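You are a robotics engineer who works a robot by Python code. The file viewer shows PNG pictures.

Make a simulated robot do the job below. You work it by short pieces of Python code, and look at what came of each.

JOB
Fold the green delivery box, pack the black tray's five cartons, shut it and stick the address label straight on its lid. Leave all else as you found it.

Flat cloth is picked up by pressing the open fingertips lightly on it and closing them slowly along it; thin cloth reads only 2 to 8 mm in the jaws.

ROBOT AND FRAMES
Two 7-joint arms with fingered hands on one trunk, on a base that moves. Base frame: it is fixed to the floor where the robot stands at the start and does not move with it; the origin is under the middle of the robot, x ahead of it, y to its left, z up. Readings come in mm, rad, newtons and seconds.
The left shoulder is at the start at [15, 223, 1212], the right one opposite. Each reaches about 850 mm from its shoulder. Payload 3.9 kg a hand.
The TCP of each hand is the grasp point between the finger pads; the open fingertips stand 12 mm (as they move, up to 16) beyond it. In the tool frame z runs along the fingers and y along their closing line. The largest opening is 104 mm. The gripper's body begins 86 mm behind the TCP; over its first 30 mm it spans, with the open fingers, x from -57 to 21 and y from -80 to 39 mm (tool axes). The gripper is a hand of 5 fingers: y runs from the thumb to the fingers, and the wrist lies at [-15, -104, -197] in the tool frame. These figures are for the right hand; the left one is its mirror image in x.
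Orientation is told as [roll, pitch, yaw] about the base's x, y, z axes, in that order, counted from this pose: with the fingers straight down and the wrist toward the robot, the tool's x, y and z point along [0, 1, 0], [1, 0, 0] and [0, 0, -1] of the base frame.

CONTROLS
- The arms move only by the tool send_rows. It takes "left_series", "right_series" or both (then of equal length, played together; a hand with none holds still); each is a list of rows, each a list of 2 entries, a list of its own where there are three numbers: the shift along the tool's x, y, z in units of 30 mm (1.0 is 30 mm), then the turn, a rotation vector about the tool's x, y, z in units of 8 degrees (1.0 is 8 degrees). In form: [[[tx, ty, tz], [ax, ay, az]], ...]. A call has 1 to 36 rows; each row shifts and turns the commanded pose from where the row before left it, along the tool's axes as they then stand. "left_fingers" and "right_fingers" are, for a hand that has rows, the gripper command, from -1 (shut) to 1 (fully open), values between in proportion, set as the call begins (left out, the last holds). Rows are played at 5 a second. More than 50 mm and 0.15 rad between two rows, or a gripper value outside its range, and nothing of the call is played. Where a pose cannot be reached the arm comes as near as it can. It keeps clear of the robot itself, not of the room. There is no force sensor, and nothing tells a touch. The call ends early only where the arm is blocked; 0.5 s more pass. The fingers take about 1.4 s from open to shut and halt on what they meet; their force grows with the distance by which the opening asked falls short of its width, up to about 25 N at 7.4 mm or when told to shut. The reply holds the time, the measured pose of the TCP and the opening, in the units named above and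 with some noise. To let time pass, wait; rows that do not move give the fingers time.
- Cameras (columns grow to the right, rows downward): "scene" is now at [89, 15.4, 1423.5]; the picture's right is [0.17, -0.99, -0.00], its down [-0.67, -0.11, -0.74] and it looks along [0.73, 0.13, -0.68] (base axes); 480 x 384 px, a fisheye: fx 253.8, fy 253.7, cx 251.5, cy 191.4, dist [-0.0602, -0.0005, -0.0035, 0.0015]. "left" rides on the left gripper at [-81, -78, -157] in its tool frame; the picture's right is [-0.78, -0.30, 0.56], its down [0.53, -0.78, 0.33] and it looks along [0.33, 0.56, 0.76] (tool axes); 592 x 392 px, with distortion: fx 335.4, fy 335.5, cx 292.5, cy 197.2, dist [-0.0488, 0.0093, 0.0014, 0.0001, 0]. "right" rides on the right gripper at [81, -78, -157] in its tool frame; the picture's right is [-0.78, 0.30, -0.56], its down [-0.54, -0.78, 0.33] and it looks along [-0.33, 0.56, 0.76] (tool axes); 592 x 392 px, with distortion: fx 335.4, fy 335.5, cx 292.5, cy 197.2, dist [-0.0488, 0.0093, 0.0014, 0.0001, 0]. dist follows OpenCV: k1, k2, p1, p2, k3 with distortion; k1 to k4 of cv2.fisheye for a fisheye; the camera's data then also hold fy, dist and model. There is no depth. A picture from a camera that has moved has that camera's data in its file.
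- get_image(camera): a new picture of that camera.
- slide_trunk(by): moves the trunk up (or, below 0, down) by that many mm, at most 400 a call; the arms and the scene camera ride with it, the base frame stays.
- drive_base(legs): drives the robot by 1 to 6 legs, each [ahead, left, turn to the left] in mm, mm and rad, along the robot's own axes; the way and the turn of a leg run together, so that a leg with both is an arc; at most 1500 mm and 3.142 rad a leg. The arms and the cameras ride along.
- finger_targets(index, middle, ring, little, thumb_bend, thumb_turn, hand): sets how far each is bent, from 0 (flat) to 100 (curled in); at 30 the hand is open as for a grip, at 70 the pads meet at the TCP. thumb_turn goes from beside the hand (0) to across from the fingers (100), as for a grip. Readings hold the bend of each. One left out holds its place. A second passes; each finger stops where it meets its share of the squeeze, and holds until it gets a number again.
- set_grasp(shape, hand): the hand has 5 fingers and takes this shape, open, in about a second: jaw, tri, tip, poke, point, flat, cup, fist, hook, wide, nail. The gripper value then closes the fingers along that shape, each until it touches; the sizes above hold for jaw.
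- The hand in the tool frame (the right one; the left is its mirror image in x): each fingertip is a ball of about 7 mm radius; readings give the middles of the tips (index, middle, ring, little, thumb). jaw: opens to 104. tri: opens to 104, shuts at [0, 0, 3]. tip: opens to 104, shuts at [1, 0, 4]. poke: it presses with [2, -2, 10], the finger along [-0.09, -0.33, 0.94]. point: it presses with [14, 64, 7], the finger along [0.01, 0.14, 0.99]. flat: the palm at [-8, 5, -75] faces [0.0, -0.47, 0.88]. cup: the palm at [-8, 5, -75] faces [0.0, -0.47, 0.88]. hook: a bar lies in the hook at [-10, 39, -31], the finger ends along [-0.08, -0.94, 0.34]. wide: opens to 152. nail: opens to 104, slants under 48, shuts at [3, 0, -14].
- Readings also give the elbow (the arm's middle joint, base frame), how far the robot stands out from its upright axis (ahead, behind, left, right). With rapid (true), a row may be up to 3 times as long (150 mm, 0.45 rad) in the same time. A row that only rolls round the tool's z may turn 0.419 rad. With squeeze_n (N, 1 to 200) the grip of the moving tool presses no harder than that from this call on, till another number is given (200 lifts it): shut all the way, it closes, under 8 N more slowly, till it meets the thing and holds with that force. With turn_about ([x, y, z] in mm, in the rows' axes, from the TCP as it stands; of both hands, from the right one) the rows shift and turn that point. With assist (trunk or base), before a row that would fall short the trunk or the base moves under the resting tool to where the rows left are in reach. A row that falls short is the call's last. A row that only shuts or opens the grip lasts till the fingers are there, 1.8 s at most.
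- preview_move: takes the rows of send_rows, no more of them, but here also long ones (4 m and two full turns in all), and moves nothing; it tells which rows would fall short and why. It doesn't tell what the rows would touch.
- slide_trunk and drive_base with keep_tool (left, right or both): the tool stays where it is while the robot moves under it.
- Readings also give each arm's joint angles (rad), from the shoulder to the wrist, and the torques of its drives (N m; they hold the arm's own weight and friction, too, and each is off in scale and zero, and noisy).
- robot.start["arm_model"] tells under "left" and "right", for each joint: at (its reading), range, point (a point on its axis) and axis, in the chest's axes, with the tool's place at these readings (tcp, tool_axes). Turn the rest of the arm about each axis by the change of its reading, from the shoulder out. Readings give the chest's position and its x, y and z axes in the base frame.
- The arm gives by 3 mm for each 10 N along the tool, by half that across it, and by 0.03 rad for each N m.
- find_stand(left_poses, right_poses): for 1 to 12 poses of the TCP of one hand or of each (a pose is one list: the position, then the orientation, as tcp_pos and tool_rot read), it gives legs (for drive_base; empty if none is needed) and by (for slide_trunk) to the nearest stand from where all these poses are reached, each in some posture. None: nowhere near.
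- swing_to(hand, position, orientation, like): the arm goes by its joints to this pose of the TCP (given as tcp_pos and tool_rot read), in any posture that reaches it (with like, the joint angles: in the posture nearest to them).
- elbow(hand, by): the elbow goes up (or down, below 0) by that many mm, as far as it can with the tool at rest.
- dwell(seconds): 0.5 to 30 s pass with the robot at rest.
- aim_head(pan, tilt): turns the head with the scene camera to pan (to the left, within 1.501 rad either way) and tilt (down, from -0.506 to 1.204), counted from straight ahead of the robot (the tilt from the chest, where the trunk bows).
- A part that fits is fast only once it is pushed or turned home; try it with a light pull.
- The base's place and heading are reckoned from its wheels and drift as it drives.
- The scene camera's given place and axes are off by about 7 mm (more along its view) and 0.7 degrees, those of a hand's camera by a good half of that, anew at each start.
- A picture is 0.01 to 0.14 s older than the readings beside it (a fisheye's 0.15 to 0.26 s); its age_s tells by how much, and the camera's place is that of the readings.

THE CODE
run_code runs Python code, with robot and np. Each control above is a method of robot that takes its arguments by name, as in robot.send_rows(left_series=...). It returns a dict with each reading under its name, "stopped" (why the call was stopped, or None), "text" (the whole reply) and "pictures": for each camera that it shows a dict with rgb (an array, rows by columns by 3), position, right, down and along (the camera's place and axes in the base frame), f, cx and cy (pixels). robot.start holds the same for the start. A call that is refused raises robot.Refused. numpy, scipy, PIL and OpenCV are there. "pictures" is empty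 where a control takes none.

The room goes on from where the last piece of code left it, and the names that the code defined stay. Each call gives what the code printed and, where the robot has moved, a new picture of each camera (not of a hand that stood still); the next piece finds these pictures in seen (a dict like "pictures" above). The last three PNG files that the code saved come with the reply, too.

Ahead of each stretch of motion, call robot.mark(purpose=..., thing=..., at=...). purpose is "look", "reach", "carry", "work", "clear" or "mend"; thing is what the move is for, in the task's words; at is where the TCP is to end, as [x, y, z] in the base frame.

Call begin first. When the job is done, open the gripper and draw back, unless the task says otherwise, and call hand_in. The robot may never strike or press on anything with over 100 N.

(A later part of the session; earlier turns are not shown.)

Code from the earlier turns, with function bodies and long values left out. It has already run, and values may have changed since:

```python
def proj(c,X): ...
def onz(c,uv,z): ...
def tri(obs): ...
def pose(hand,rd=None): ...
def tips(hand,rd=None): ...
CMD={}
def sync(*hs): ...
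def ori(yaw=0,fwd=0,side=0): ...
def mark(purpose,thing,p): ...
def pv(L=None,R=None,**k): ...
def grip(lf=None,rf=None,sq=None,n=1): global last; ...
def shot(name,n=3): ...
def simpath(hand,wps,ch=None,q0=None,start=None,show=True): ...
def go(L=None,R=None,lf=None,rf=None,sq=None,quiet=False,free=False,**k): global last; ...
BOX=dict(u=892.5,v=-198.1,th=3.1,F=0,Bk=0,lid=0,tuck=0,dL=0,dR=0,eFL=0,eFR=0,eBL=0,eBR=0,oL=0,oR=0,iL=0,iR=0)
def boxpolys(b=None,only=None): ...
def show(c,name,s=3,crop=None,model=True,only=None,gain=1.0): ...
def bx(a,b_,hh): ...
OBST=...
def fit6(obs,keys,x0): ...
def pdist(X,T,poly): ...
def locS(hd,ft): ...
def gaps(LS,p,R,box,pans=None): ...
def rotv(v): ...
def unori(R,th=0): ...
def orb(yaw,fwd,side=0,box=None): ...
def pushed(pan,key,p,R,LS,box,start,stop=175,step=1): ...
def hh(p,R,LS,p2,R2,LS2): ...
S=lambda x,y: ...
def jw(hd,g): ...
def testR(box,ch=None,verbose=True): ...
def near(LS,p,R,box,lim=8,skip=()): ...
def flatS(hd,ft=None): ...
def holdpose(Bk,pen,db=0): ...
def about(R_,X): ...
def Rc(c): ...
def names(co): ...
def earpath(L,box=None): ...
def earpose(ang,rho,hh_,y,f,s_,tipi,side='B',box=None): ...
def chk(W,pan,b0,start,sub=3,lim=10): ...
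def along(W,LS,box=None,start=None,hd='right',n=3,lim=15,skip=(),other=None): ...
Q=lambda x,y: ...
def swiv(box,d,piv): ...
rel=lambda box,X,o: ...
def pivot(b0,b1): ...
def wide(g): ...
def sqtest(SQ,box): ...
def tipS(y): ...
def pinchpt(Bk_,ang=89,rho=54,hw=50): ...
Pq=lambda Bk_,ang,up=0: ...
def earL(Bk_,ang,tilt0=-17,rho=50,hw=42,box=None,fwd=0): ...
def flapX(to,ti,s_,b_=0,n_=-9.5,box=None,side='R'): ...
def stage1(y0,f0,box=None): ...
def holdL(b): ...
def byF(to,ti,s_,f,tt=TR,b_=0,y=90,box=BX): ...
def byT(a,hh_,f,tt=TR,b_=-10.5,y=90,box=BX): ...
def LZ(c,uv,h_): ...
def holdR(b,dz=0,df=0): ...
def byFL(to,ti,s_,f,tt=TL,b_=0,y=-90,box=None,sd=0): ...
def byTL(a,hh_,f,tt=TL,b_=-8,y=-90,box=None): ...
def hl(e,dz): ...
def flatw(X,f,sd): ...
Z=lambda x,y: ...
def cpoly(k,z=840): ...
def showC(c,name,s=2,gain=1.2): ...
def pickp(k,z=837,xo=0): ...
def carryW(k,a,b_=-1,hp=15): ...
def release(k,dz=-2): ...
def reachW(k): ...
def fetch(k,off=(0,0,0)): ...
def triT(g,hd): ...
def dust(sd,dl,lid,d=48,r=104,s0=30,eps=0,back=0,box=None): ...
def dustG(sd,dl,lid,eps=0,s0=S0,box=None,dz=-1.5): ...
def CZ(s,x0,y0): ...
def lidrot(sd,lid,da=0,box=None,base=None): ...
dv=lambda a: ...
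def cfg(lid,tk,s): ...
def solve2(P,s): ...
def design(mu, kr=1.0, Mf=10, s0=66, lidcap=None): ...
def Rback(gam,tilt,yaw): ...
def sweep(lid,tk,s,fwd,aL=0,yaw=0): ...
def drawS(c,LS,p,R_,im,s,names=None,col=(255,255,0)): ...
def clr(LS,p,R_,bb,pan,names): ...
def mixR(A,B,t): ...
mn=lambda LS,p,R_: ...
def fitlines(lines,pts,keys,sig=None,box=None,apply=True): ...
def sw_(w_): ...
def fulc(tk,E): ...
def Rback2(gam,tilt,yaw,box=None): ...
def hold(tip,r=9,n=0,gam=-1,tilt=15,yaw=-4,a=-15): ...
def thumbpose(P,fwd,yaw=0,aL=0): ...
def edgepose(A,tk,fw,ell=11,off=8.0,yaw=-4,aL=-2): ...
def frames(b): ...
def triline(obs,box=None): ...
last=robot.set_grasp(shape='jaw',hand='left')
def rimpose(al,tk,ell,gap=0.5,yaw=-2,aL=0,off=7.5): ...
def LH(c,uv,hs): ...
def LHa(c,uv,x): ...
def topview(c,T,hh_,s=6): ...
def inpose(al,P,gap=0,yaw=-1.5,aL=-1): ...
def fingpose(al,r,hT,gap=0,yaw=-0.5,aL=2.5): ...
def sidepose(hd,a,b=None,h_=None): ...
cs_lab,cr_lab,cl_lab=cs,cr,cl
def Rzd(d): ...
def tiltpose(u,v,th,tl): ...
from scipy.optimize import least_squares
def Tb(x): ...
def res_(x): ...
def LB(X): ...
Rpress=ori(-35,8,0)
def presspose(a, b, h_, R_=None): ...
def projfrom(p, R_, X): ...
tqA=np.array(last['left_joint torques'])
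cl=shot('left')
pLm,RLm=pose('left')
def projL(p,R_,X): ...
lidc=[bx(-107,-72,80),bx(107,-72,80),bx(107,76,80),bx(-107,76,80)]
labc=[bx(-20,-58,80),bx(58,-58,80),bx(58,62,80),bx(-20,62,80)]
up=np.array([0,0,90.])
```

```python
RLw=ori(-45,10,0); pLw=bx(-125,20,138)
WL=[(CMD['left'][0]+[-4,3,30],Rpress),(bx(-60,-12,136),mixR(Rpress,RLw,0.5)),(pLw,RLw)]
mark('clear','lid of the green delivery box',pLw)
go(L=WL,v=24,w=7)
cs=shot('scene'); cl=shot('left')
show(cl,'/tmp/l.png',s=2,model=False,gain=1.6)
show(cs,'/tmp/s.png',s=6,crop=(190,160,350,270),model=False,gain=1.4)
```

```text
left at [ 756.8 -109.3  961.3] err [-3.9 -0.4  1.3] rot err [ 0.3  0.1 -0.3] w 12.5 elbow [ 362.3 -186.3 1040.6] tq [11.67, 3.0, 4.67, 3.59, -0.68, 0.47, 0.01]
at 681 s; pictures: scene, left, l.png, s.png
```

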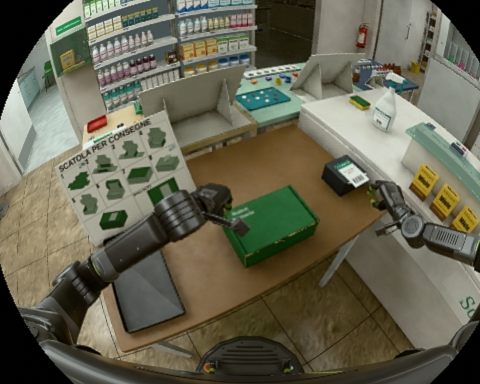

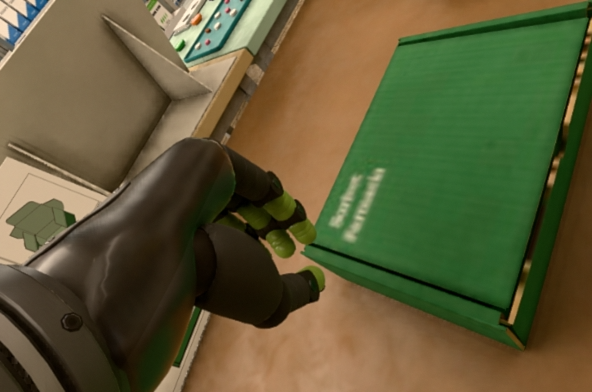

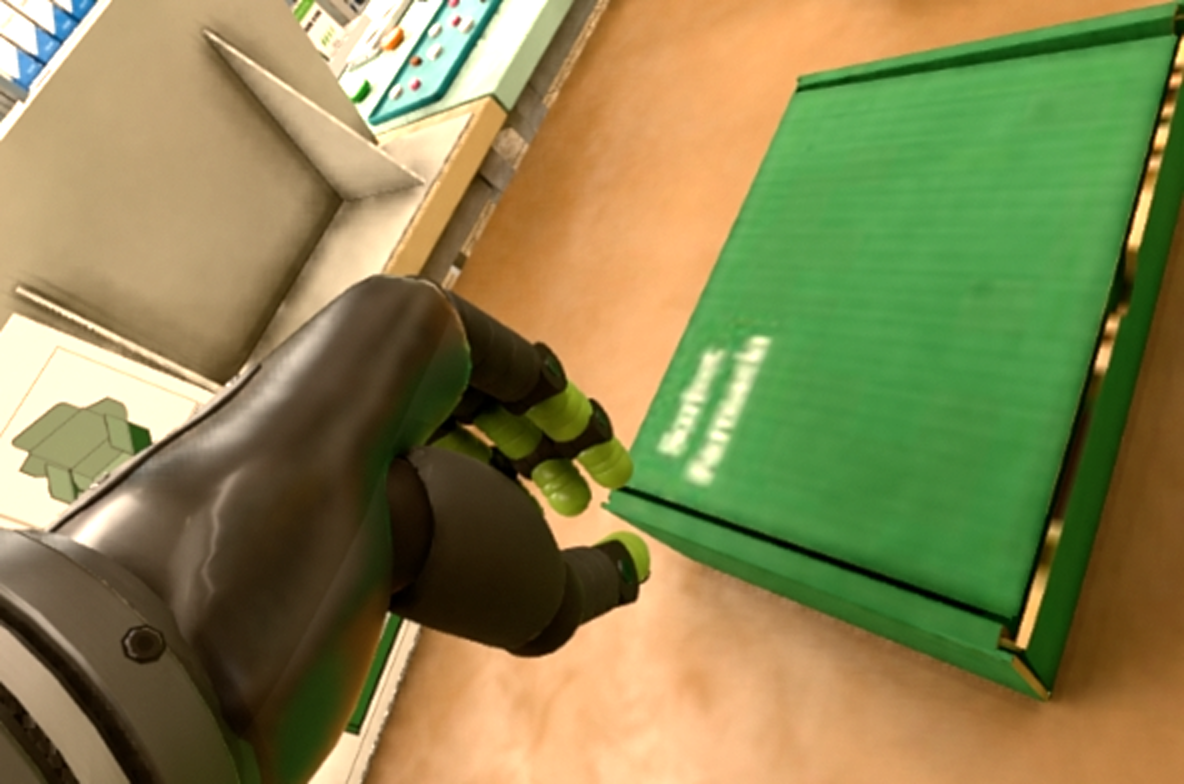

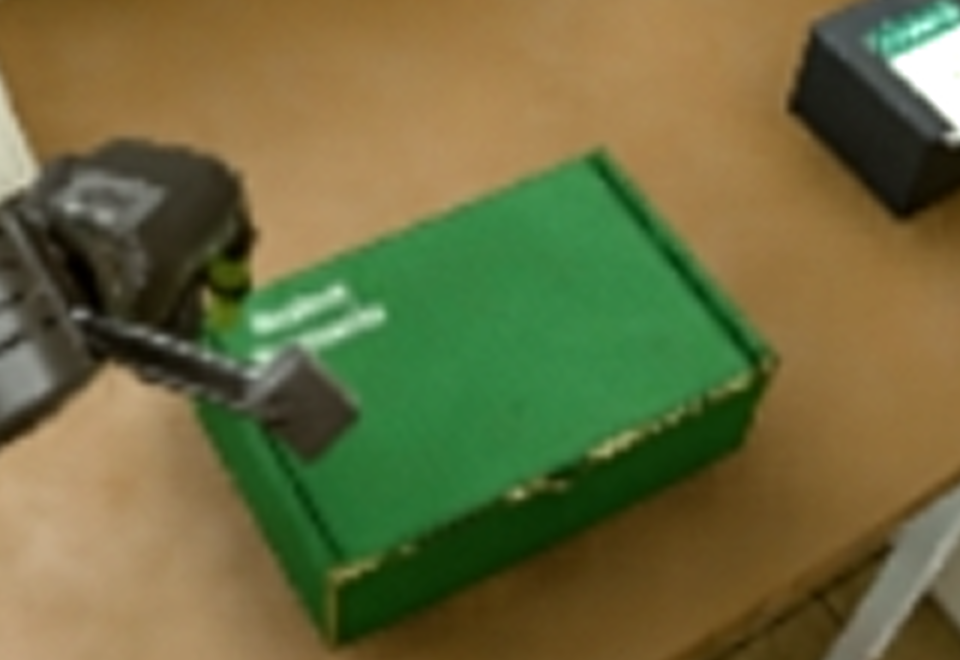

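```python
zs=CZ(6,190,160)
pts=[(cl,'oL',(-116.5,-77,0),Q(1045,697)),(cl,'oL',(-196,-77,0),Q(1014,660)),(cl,'oL',(-196,77,0),Q(606,505)),(cl,'oR',(196,77,0),Q(799,77)),
     (cl,'lid',(-107,303,0),Q(1017,619)),(cl,'lid',(107,303,0),Q(1174,35)),(cl,'lid',(107,155,0),Q(797,90)),
     (cs,'oL',(-116.5,-77,0),zs(333,645)),(cs,'oL',(-196,-77,0),zs(333,575)),(cs,'oR',(196,-77,0),zs(775,358)),(cs,'oR',(196,77,0),zs(602,150))]
print(fitlines([],pts,['u','v','th','lid']))
cr=shot('right'); cr_lab2=cr; cs_lab2=cs
show(cr,'/tmp/r.png',s=8,crop=(165,110,310,245),model=False,gain=1.0)
show(cl,'/tmp/l.png',s=2,model=True,gain=1.6)
```

```text
{'u': 882.7, 'v': -133.3, 'th': -2.0, 'lid': 89.9} res [ 2.6  1.1 -0.5 -2.4 -1.9 -1.7 -1.3  0.7 -1.   0.9  1.5 -0.  -0.3  1.2 -0.2  1.7 -0.8  0.6  0.1  0.6 -0.7 -0.4]
{'u': 882.6918040544006, 'v': -133.30629139461777, 'th': -2.0038839314344843, 'lid': 89.87080734060704}
at 681 s; pictures: r.png, l.png
```

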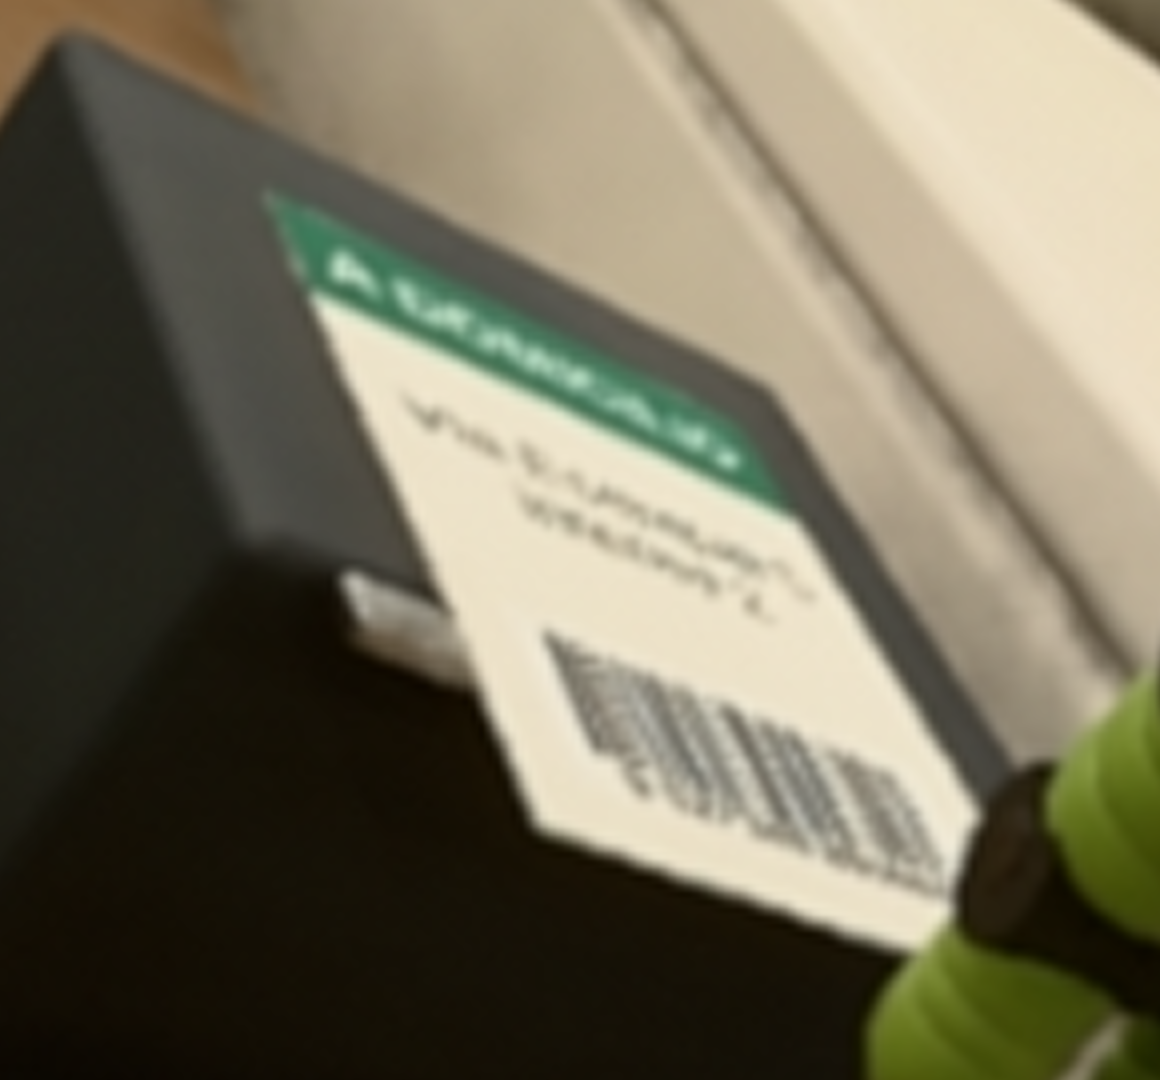

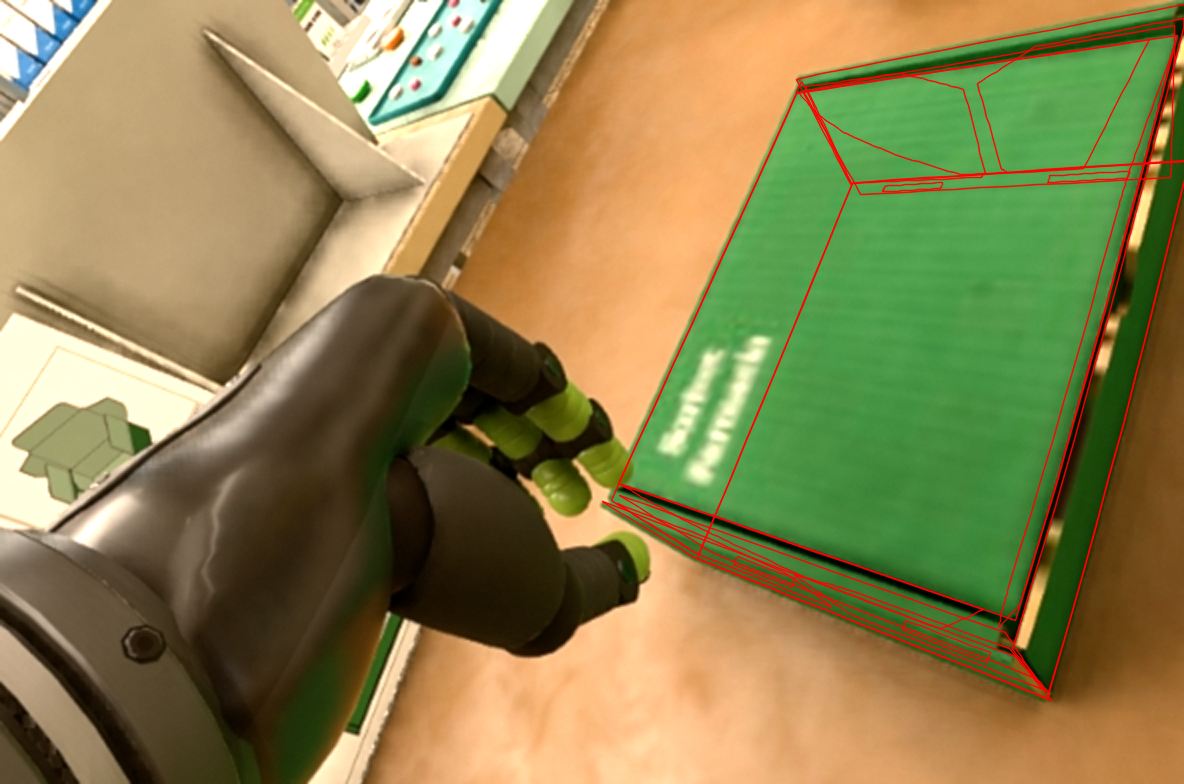

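```python
zr2=CZ(8,165,110); zr1=CZ(8,442,35); zs1=CZ(16,318,148)
# label coords: x across (right +), y along (far +), in units of width/length; hdr = header line
O=[(cr_lab2,'nl',zr2(536,828)),(cr_lab2,'hl',zr2(309,295)),(cr_lab2,'hr',zr2(797,519)),(cr_lab2,'fl',zr2(263,190)),(cr_lab2,'fr',zr2(733,422)),
   (cr_lab,'nl',zr1(1040,478)),(cr_lab,'hl',zr1(530,200)),(cr_lab,'hr',zr1(865,181)),(cr_lab,'fl',zr1(425,148)),(cr_lab,'fr',zr1(760,128)),
   (cs_lab,'nl',zs1(615,640)),(cs_lab,'nr',zs1(835,500)),(cs_lab,'hl',zs1(328,352)),(cs_lab,'hr',zs1(555,240))]
def labpts(x):
    u,v,z,yw,W,L,hd_=x; R_=Rzd(yw); o=np.array([u,v,z])
    return {k:o+R_@np.array(p_) for k,p_ in dict(nl=(-W/2,0,0),nr=(W/2,0,0),hl=(-W/2,L-hd_,0),hr=(W/2,L-hd_,0),fl=(-W/2,L,0),fr=(W/2,L,0)).items()}
s_=least_squares(lambda x:np.concatenate([np.ravel(proj(c,labpts(x)[k]))-np.array(uv) for c,k,uv in O]),[1233,-180,896,0,76,118,25])
XL=s_.x; print(np.round(XL,1)); print(np.round(s_.fun,1))
for k in ('nl','hl','hr','fl','fr'): print(k,tri([(c,uv) for c,kk,uv in O if kk==k])[0])
for uv in ((536,828),(905,955),(975,805),(345,573),(358,640)): print(uv,onz(cr_lab2,zr2(*uv),XL[2]))
```

```text
[1233.6 -178.4  896.3   -0.4   75.6  114.9   22.8]
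[ 0.3 -1.  -0.2 -1.1 -0.1  0.5  0.3 -0.3  0.7  0.7  1.1 -0.3 -0.2  0.5 -0.3  1.  -0.3  0.1 -1.1  1.2  0.3 -0.6  0.1  0.5  0.4  0.2  0.2  0.6]
nl [1194.6 -178.7  895.6]
hl [1197.5  -84.5  895.4]
hr [1273.6  -84.4  896.5]
fl [1196.   -64.2  896.5]
fr [1268.2  -67.2  898.5]
(536, 828) [[1195.1 -179.5  896.3]]
(905, 955) [[1241.7 -179.6  896.3]]
(975, 805) [[1273.5 -142.9  896.3]]
(345, 573) [[1184.  -147.7  896.3]]
(358, 640) [[1182.2 -159.   896.3]]
at 681 s; pictures: none, as the robot has not moved
```

```python
OBST['label']=((1194,-180,895),(1273,-63,897)); OBST['peel']=((1183,-156,889),(1285,-140,896))
Rg=ori(-18,80,0)
tipg=np.array([1233.6,-169.5,897.0]); pg=tipg-Rg@np.array([0,0,3.3])
gO=-0.35
fO=triT(gO,'right'); LSo=locS('right',fO); print(np.round(fO,1),np.round(pg,1))
print(np.round([pg+Rg@t for t in fO],1))
pRc,RRc=CMD['right']
WR=[(np.array([1206,-238,912.]),mixR(RRc,Rg,0.5)),(pg+[-12,-40,2],mixR(RRc,Rg,0.92)),(pg+[-5,-18,0],Rg),(pg,Rg)]
along(WR,LSo,hd='right',lim=25)
up=np.array([0,0,90.]); simpath('right',[(pRc+up,RRc)]+[(p+up,R_) for p,R_ in WR])
simpath('left',[(CMD['left'][0]+up,CMD['left'][1])])
```

```text
[[  9.   23.9   3.5]
 [ -9.   23.9   4. ]
 [-25.   -7.3 -54. ]
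 [-36.5  -8.  -61. ]
 [  0.  -24.4   2.5]] [1232.6 -172.6  897.6]
[[1226.4 -162.6  920.5]
 [1243.7 -167.7  920.4]
 [1239.5 -232.1  899.8]
 [1248.3 -242.3  900.3]
 [1232.  -174.3  873.1]]
* [ 319. -104.   93.] {} 
  [ 322. -100.   92.] {} 
  [324. -97.  91.] {} 
* [327. -93.  90.] {} 
  [331. -85.  86.] {} 
  [336. -76.  82.] {} 
* [340. -67.  78.] {} 
  [343. -60.  77.] {'label': (21, 'Itip')} 
  [345. -53.  76.] {'label': (18, 'Itip')} 
* [347. -45.  76.] {'label': (17, 'Itip'), 'table': (22, 'cam')} 
  [348. -39.  76.] {'label': (15, 'Ttip'), 'table': (16, 'cam'), 'peel': (24, 'Itip')} 
  [350. -33.  76.] {'label': (14, 'Ttip'), 'table': (11, 'cam'), 'peel': (21, 'Itip')} 
* [351. -27.  76.] {'dispenser': (25, 'Ttip'), 'label': (14, 'Ttip'), 'table': (6, 'cam'), 'peel': (17, 'Ttip')} 
right [1198. -248. 1005.] err 0/0 worst 0 elbow [1108. -706. 1239.] wrist [1127. -436. 1103.] q [1.27, 1.32, -1.76, 1.78, 2.67, 0.44, -1.13]
right [1206. -238. 1002.] err 0/0 worst 0 elbow [1103. -694. 1195.] wrist [1139. -451. 1018.] q [0.93, 1.22, -1.59, 1.59, 1.77, 0.76, -0.36]
right [1220.6 -212.6  989.6] err 0/0 worst 0 elbow [1089. -632. 1139.] wrist [1166. -422.  934.] q [0.85, 0.97, -1.6, 1.16, 1.48, 1.14, -0.05]
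right [1227.6 -190.6  987.6] err 0/0 worst 0 elbow [1078. -600. 1122.] wrist [1176. -397.  919.] q [0.86, 0.85, -1.6, 0.97, 1.44, 1.2, 0.04]
right [1232.6 -172.6  987.6] err 0/0 worst 0 elbow [1073. -582. 1117.] wrist [1181. -379.  919.] q [0.88, 0.8, -1.6, 0.88, 1.43, 1.18, 0.07]
left [ 760.7 -109.  1050. ] err 0/0 worst 0 elbow [ 396. -157. 1071.] wrist [ 653. -195. 1226.] q [0.78, 0.46, -0.84, 2.15, 0.4, -1.61, 0.79]
at 681 s; pictures: none, as the robot has not moved
```

```python
Rg=ori(-18,76,0); pg=tipg-Rg@np.array([0,0,3.3])
mark('reach','address label',pg)
last=robot.slide_trunk(by=-90,keep_tool='both'); print(last['stopped'],last['text'][:300])
keep={k:(v[0].copy(),v[1].copy()) for k,v in CMD.items()}
sync()
for hd in ('left','right'): print(hd,np.round(pose(hd)[0],1),np.round(CMD[hd][0],1),np.round(keep[hd][0],1))
pRc,RRc=CMD['right']
WR=[(np.array([1206,-238,912.]),mixR(RRc,Rg,0.5)),(pg+[-12,-42,2],mixR(RRc,Rg,0.92)),(pg+[-7,-18,0],Rg)]
along(WR+[(pg,Rg)],LSo,hd='right',lim=20)
print(pv(R=WR,v=20,w=7)); simpath('right',WR+[(pg,Rg)])
```

```text
None time: 683.4
left_tcp_pos: [757.3, 109.4, 963.1]
left_tool_rot: [0.005, -0.176, 1.068]
left_width: 12.5
left_shape: jaw
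left_bend: [64.0, 65.0, 66.0, 65.0, 65.0, 100.0]
left_fingertips: [[-5.8, 13.3, 3.8], [11.5, 12.8, 4.4], [27.1, 13.6, 0.4], [41.8, 16.2, -12.2], [0.5, -14.1, 3.0]]
left_joint angles
left [ 757.2 -110.2  963.1] [ 757.2 -110.2  963.1] [ 760.7 -109.   960. ]
right [1201.1 -247.2  917.6] [1201.1 -247.2  917.6] [1198. -248.  915.]
* [ 322. -103.   96.] {} 
  [ 324. -100.   94.] {} 
  [325. -96.  92.] {} 
* [327. -93.  90.] {} 
  [331. -85.  86.] {} 
  [336. -77.  82.] {} 
* [341. -69.  78.] {} 
  [342. -61.  77.] {} 
  [343. -53.  76.] {'label': (18, 'Itip')} 
* [345. -45.  76.] {'label': (16, 'Itip')} 
  [347. -39.  76.] {'label': (15, 'Ttip')} 
  [349. -33.  76.] {'label': (14, 'Ttip'), 'peel': (20, 'Itip')} 
* [351. -27.  76.] {'label': (14, 'Ttip'), 'table': (18, 'cam'), 'peel': (18, 'Itip')} 
8 rows: ['every row is in reach']
every row is in reach
right fingertips at the last pose, as now bent (base frame): [[1221.0, 173.0, 909.0], [1239.0, 172.0, 909.0], [1253.0, 109.0, 903.0], [1264.0, 102.0, 904.0], [1230.0, 164.0, 881.0]]
right [1206. -238.  912.] err 0/0 worst 0 elbow [1108. -694. 1112.] wrist [1139. -450.  935.] q [0.99, 1.26, -1.61, 1.64, 1.81, 0.73, -0.4]
right [1220.6 -214.5  899.8] err 0/0 worst 0 elbow [1100. -641. 1063.] wrist [1165. -427.  858.] q [0.9, 1.04, -1.62, 1.27, 1.51, 1.08, -0.1]
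right [1225.6 -190.5  897.8] err 0/0 worst 0 elbow [1093. -612. 1046.] wrist [1173. -401.  844.] q [0.91, 0.94, -1.62, 1.12, 1.48, 1.13, -0.03]
right [1232.6 -172.5  897.8] err 0/0 worst 0 elbow [1090. -595. 1042.] wrist [1180. -383.  844.] q [0.93, 0.89, -1.62, 1.04, 1.47, 1.1, 0.0]
at 683 s; pictures: scene
```

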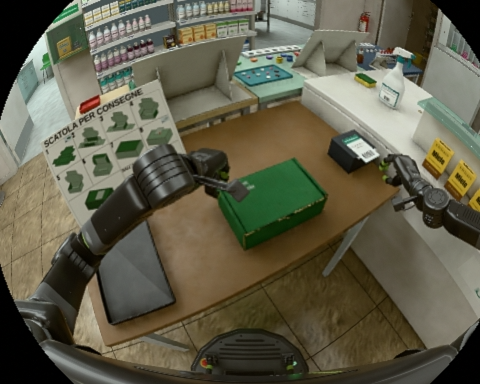

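```python
go(R=WR,rf=gO,v=20,w=7)
print(np.round(tips('right'),1), np.round(pose('right')[0]-pg,1))
cr=shot('right'); cs=shot('scene')
show(cr,'/tmp/r.png',s=2,model=False,gain=1.3)
show(cs,'/tmp/s.png',s=8,crop=(320,120,440,220),model=False,gain=1.1)
```

```text
right at [1224.2 -190.3  896.9] err [-1.5  0.2 -0.9] rot err [-0.1  0.3  0.4] w 33.2 elbow [1095.2 -611.3 1048.2] tq [17.3, 7.12, 7.22, 1.36, 0.07, 0.57, -0.05]
[[1218.3 -178.7  919. ]
 [1235.7 -183.9  919.7]
 [1232.2 -250.8  902.9]
 [1239.8 -260.2  904.5]
 [1222.6 -193.   872.2]] [ -8.5 -17.8  -0.9]
at 686 s; pictures: scene, right, r.png, s.png
```

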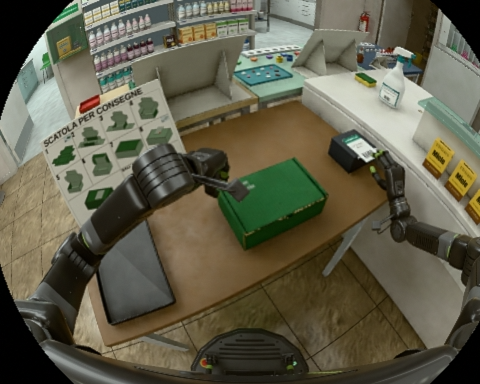

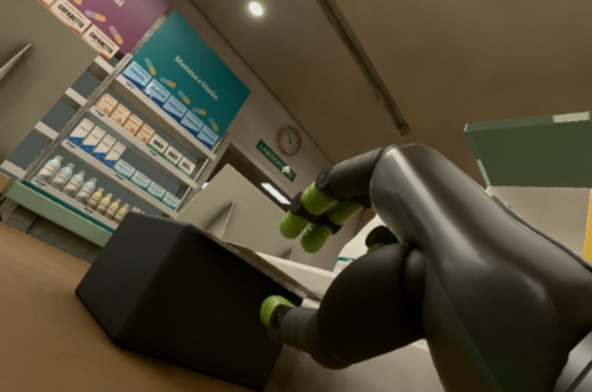

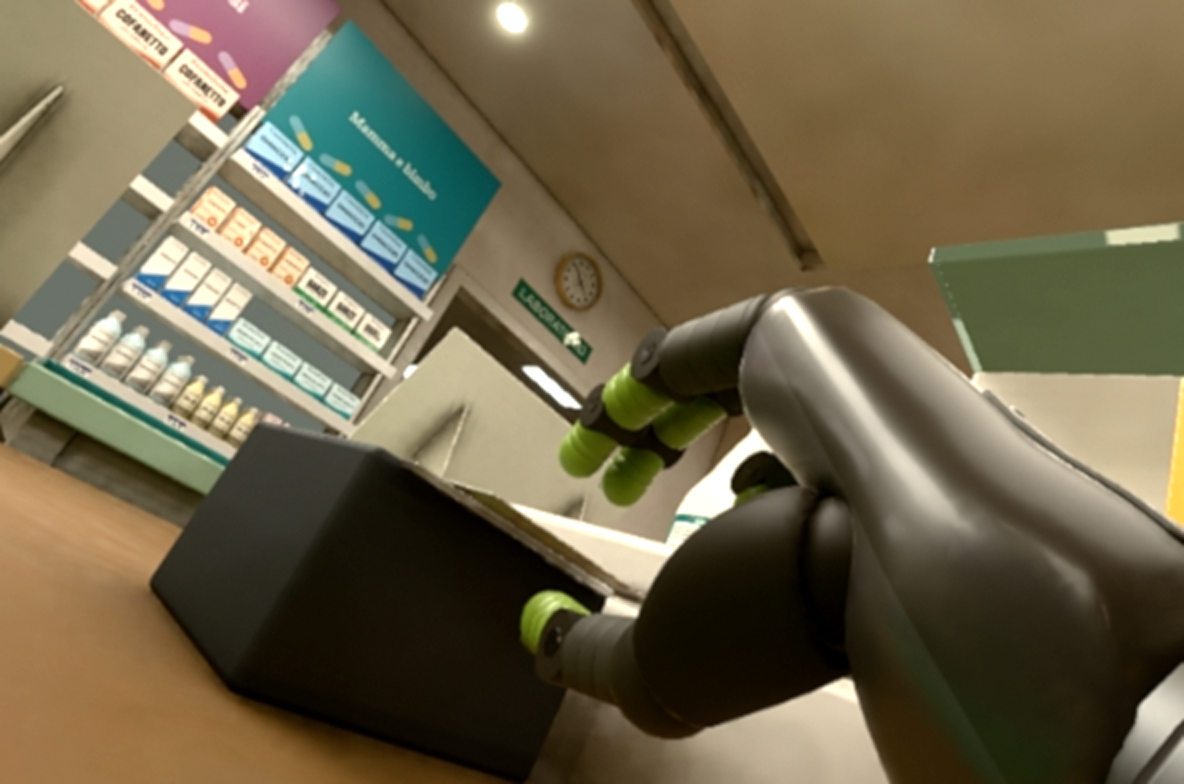

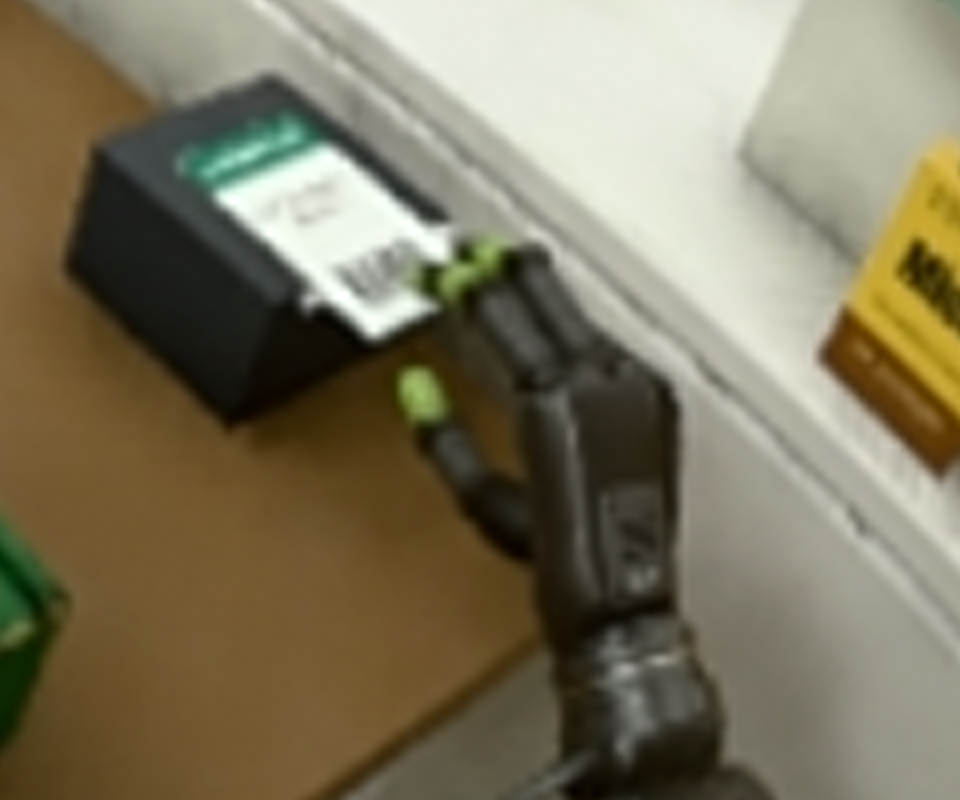

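```python
from PIL import Image, ImageDraw
def overlay(c,name,s,crop,polys,gain=1.0,dots=()):
    x0,y0,x1,y1=crop
    im=Image.fromarray(np.clip(c['rgb'][y0:y1,x0:x1]*gain,0,255).astype(np.uint8)).resize(((x1-x0)*s,(y1-y0)*s),Image.BICUBIC); d=ImageDraw.Draw(im)
    f=lambda X:tuple((np.ravel(proj(c,np.array(X,float)))-[x0,y0]+0.5)*s)
    for P,col in polys:
        P=np.array(P,float); pts_=[f(P[i]+(P[(i+1)%len(P)]-P[i])*t) for i in range(len(P)) for t in np.linspace(0,1,8)]
        d.line(pts_,fill=col,width=1)
    for X in dots:
        x,y=f(X); d.ellipse((x-3,y-3,x+3,y+3),outline=(255,0,255))
    im.save(name)
LP=labpts(XL); LAB=np.array([LP[k] for k in ('nl','nr','fr','fl')])
overlay(cr,'/tmp/r.png',8,(180,200,330,330),[(LAB,(255,0,0))],gain=1.8,dots=list(tips('right'))+[tipg])
overlay(cr,'/tmp/r0.png',8,(180,200,330,330),[],gain=1.8)
```

```text
at 686 s; pictures: r.png, r0.png
```

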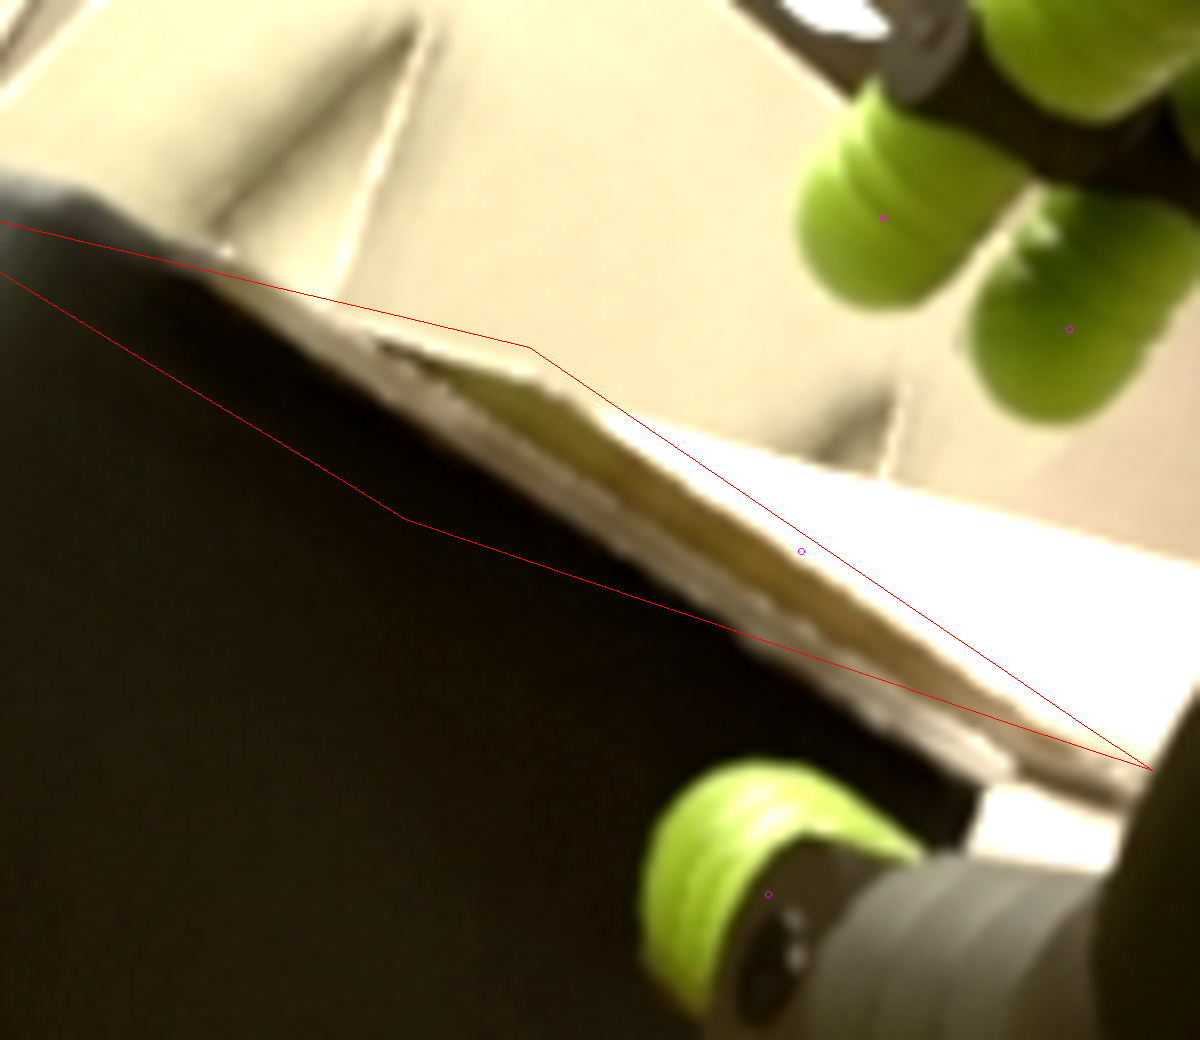

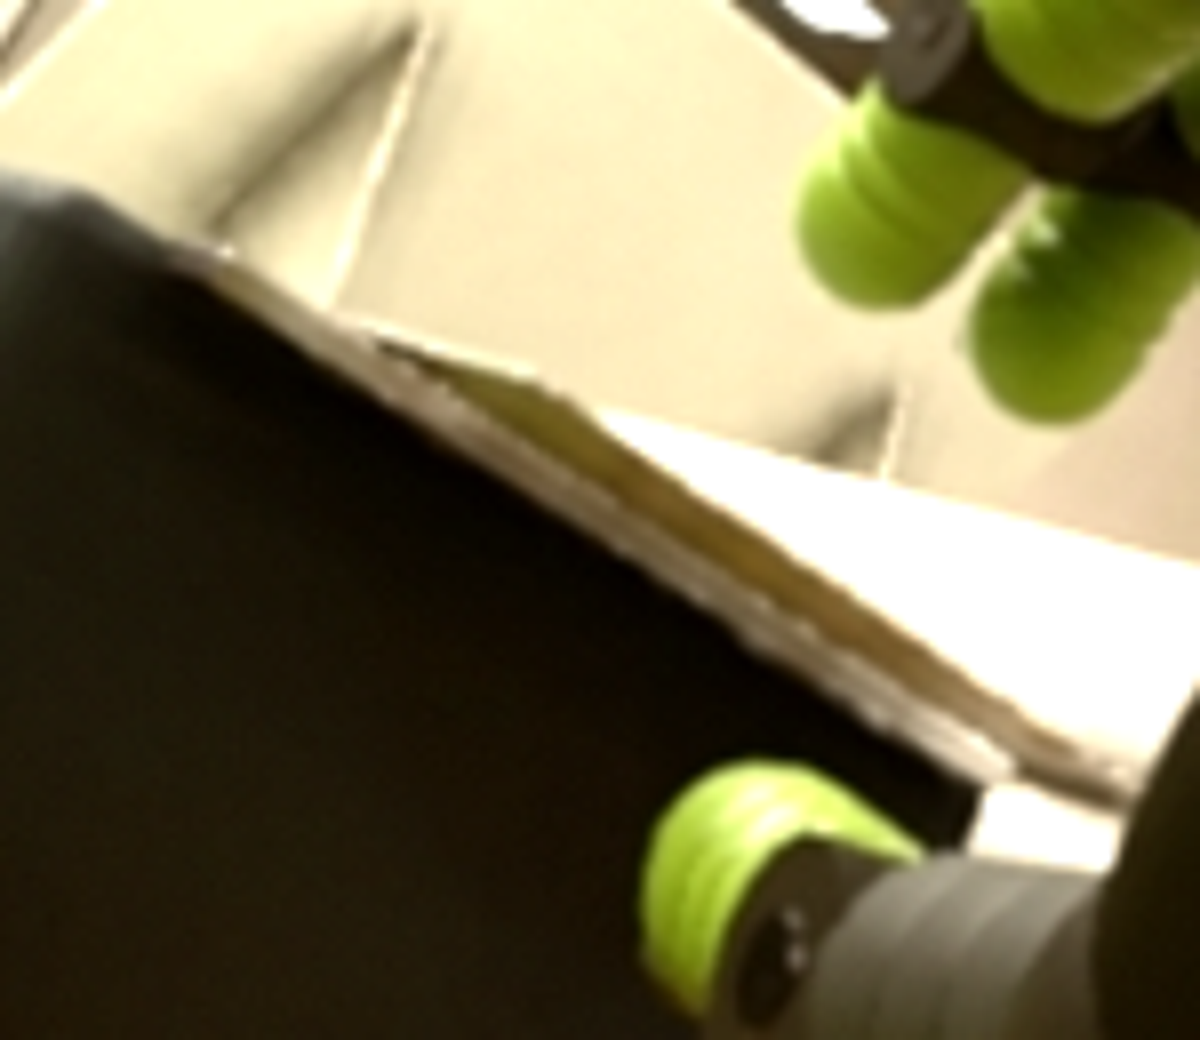

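```python
zr3=CZ(8,180,200)
print(tri([(cr,zr3(540,382)),(cr_lab2,zr2(536,828))]))
print(tri([(cr,zr3(540,382)),(cr_lab2,zr2(536,828)),(cr_lab,zr1(1040,478))]))
print('peel',tri([(cr,zr3(222,255)),(cr_lab2,zr2(355,615))]), tri([(cr,zr3(222,255)),(cr_lab,zr1(822,405))]))
print('near edge on v=-179:')
for uv in ((540,382),(800,565),(1080,750)):
    o=cr['position']; d=np.ravel(onz(cr,zr3(*uv),900))-o; print(np.round(o+d*(-179-o[1])/d[1],1))
```

```text
(array([1197.7, -177.4,  894.8]), [array([-1.2, -0.5]), array([0.8, 0.5])])
(array([1198.1, -176.6,  894.7]), [array([-1.5, -0.3]), array([ 0.9, -0. ]), array([0.3, 0.2])])
peel (array([1185.9, -151.9,  894.6]), [array([-1.3, -0.5]), array([1. , 0.5])]) (array([1186.7, -151.2,  894.4]), [array([-1. ,  0.4]), array([ 0.6, -0.3])])
near edge on v=-179:
[1197.4 -179.   894.6]
[1225.5 -179.   894.1]
[1261.7 -179.   894.3]
at 686 s; pictures: none, as the robot has not moved
```

```python
tipg=np.array([1235.5,-166.0,895.3]); pg=tipg-Rg@np.array([0,0,3.3])
eR=pose('right')[0]-CMD['right'][0]
go(R=[(pg-eR,Rg)],v=10)
print(np.round(pose('right')[0]-pg,1))
mark('work','address label',pg)
grip(rf=-1,sq=8)
print(last['right_width'],np.round(tips('right'),1))
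cr=shot('right'); cs=shot('scene')
overlay(cr,'/tmp/r.png',6,(160,180,360,340),[],gain=1.6)
show(cs,'/tmp/s.png',s=8,crop=(320,120,440,220),model=False,gain=1.1)
```

```text
right at [1236.1 -168.9  896.7] err [ 0.2  0.3 -0.3] rot err [-0.1  0.3  0.2] w 33.2 elbow [1088.4 -591.9 1040.2] tq [19.02, 5.48, 7.18, 0.6, 0.02, 0.58, 0.04]
[1.6 0.1 0.6]
right at [1236.  -168.7  896.6] err [ 0.   0.6 -0.4] rot err [-0.2  0.3  0.3] w 0.0 elbow [1088.4 -591.9 1040.2] tq [18.73, 6.26, 7.02, 0.42, -0.01, 0.58, 0.02]
0.0 [[1229.4 -160.5  902.3]
 [1246.6 -165.6  901.2]
 [1242.9 -229.8  903.2]
 [1251.8 -240.4  904.2]
 [1236.6 -167.2  889.1]]
Traceback (most recent call last):
  File "code377", line 10, in <module>
    show(cs,'/tmp/s.png',s=8,crop=(320,120,440,220),model=False,gain=1.1)
    ~~~~^^^^^^^^^^^^^^^^^^^^^^^^^^^^^^^^^^^^^^^^^^^^^^^^^^^^^^^^^^^^^^^^^
  File "code35", line 36, in show
    im=overlay(c2,boxpolys(only=only) if model else [],s)
TypeError: overlay() missing 2 required positional arguments: 'crop' and 'polys'
at 689 s; pictures: scene, right, r.png
```

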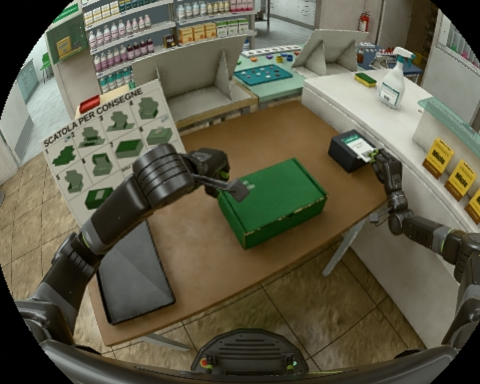

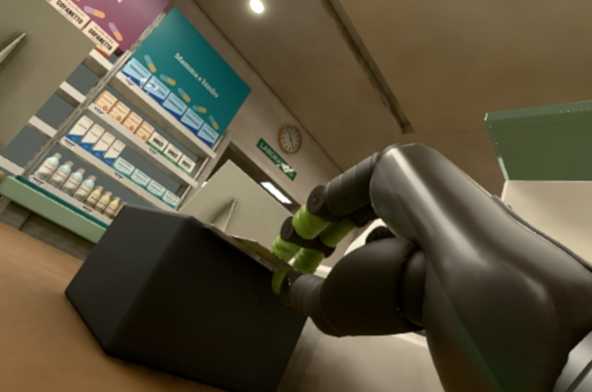

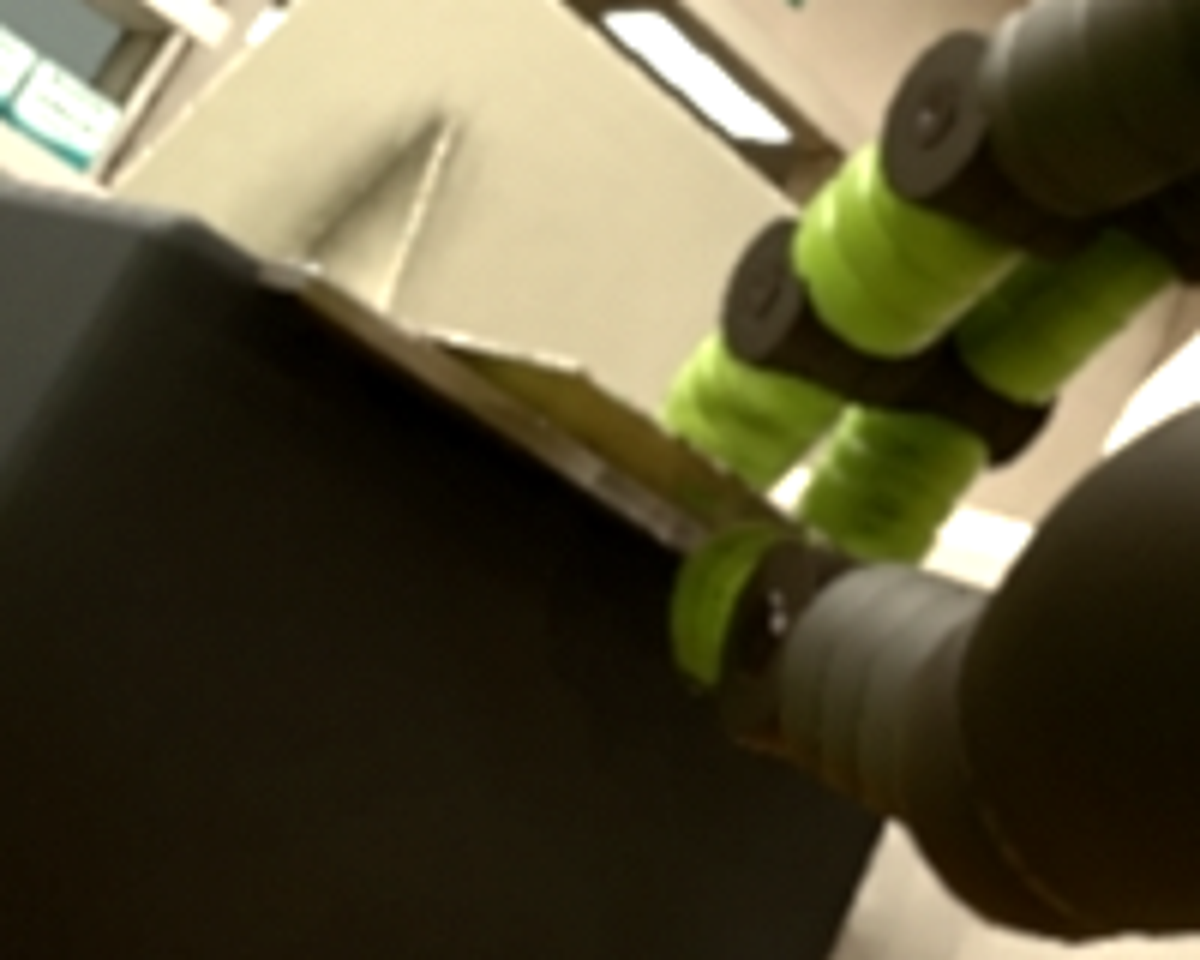

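```python
ovl=overlay
bpl=boxpolys(); print(type(bpl),type(bpl[0]),np.shape(bpl[0]) if not isinstance(bpl[0],tuple) else [np.shape(x) for x in bpl[0]])
def show(c,name,s=3,crop=None,model=True,only=None,gain=1.0):
    crop=crop or (0,0,c['rgb'].shape[1],c['rgb'].shape[0])
    P=[((p_[0] if isinstance(p_,tuple) else p_),(255,0,0)) for p_ in boxpolys(only=only)] if model else []
    ovl(c,name,s,crop,P,gain)
show(cs,'/tmp/s.png',s=10,crop=(320,120,420,200),model=False,gain=1.0)
```

```text
<class 'list'> <class 'list'> (5, 3)
at 689 s; pictures: s.png
```

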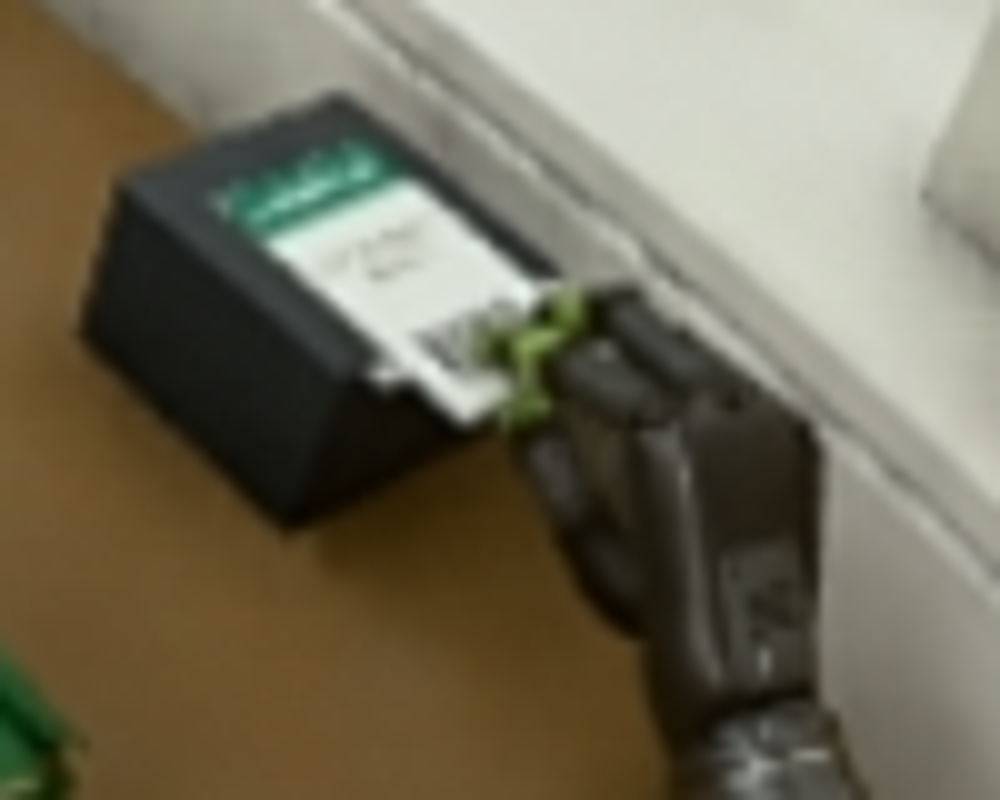

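```python
pgc=CMD['right'][0].copy()
tqR=np.array(last['right_joint torques'])
mark('carry','address label',pgc+[0,-30,14])
go(R=[(pgc+[0,-10,5],Rg),(pgc+[0,-30,14],Rg)],v=7)
print(np.round(np.array(last['right_joint torques'])-tqR,2))
cr=shot('right'); cs=shot('scene')
show(cr,'/tmp/r.png',s=5,crop=(120,170,360,350),model=False,gain=1.6)
show(cs,'/tmp/s.png',s=10,crop=(320,120,420,200),model=False,gain=1.0)
```

```text
right at [1235.4 -199.8  908.6] err [-0.5 -0.5 -2.4] rot err [-0.2  0.3  0.3] w 0.0 elbow [1098.1 -626.4 1057. ] tq [17.69, 6.57, 7.41, 1.01, -0.15, 0.69, 0.04]
[-1.   0.3  0.4  0.6 -0.1  0.1  0. ]
at 690 s; pictures: scene, right, r.png, s.png
```

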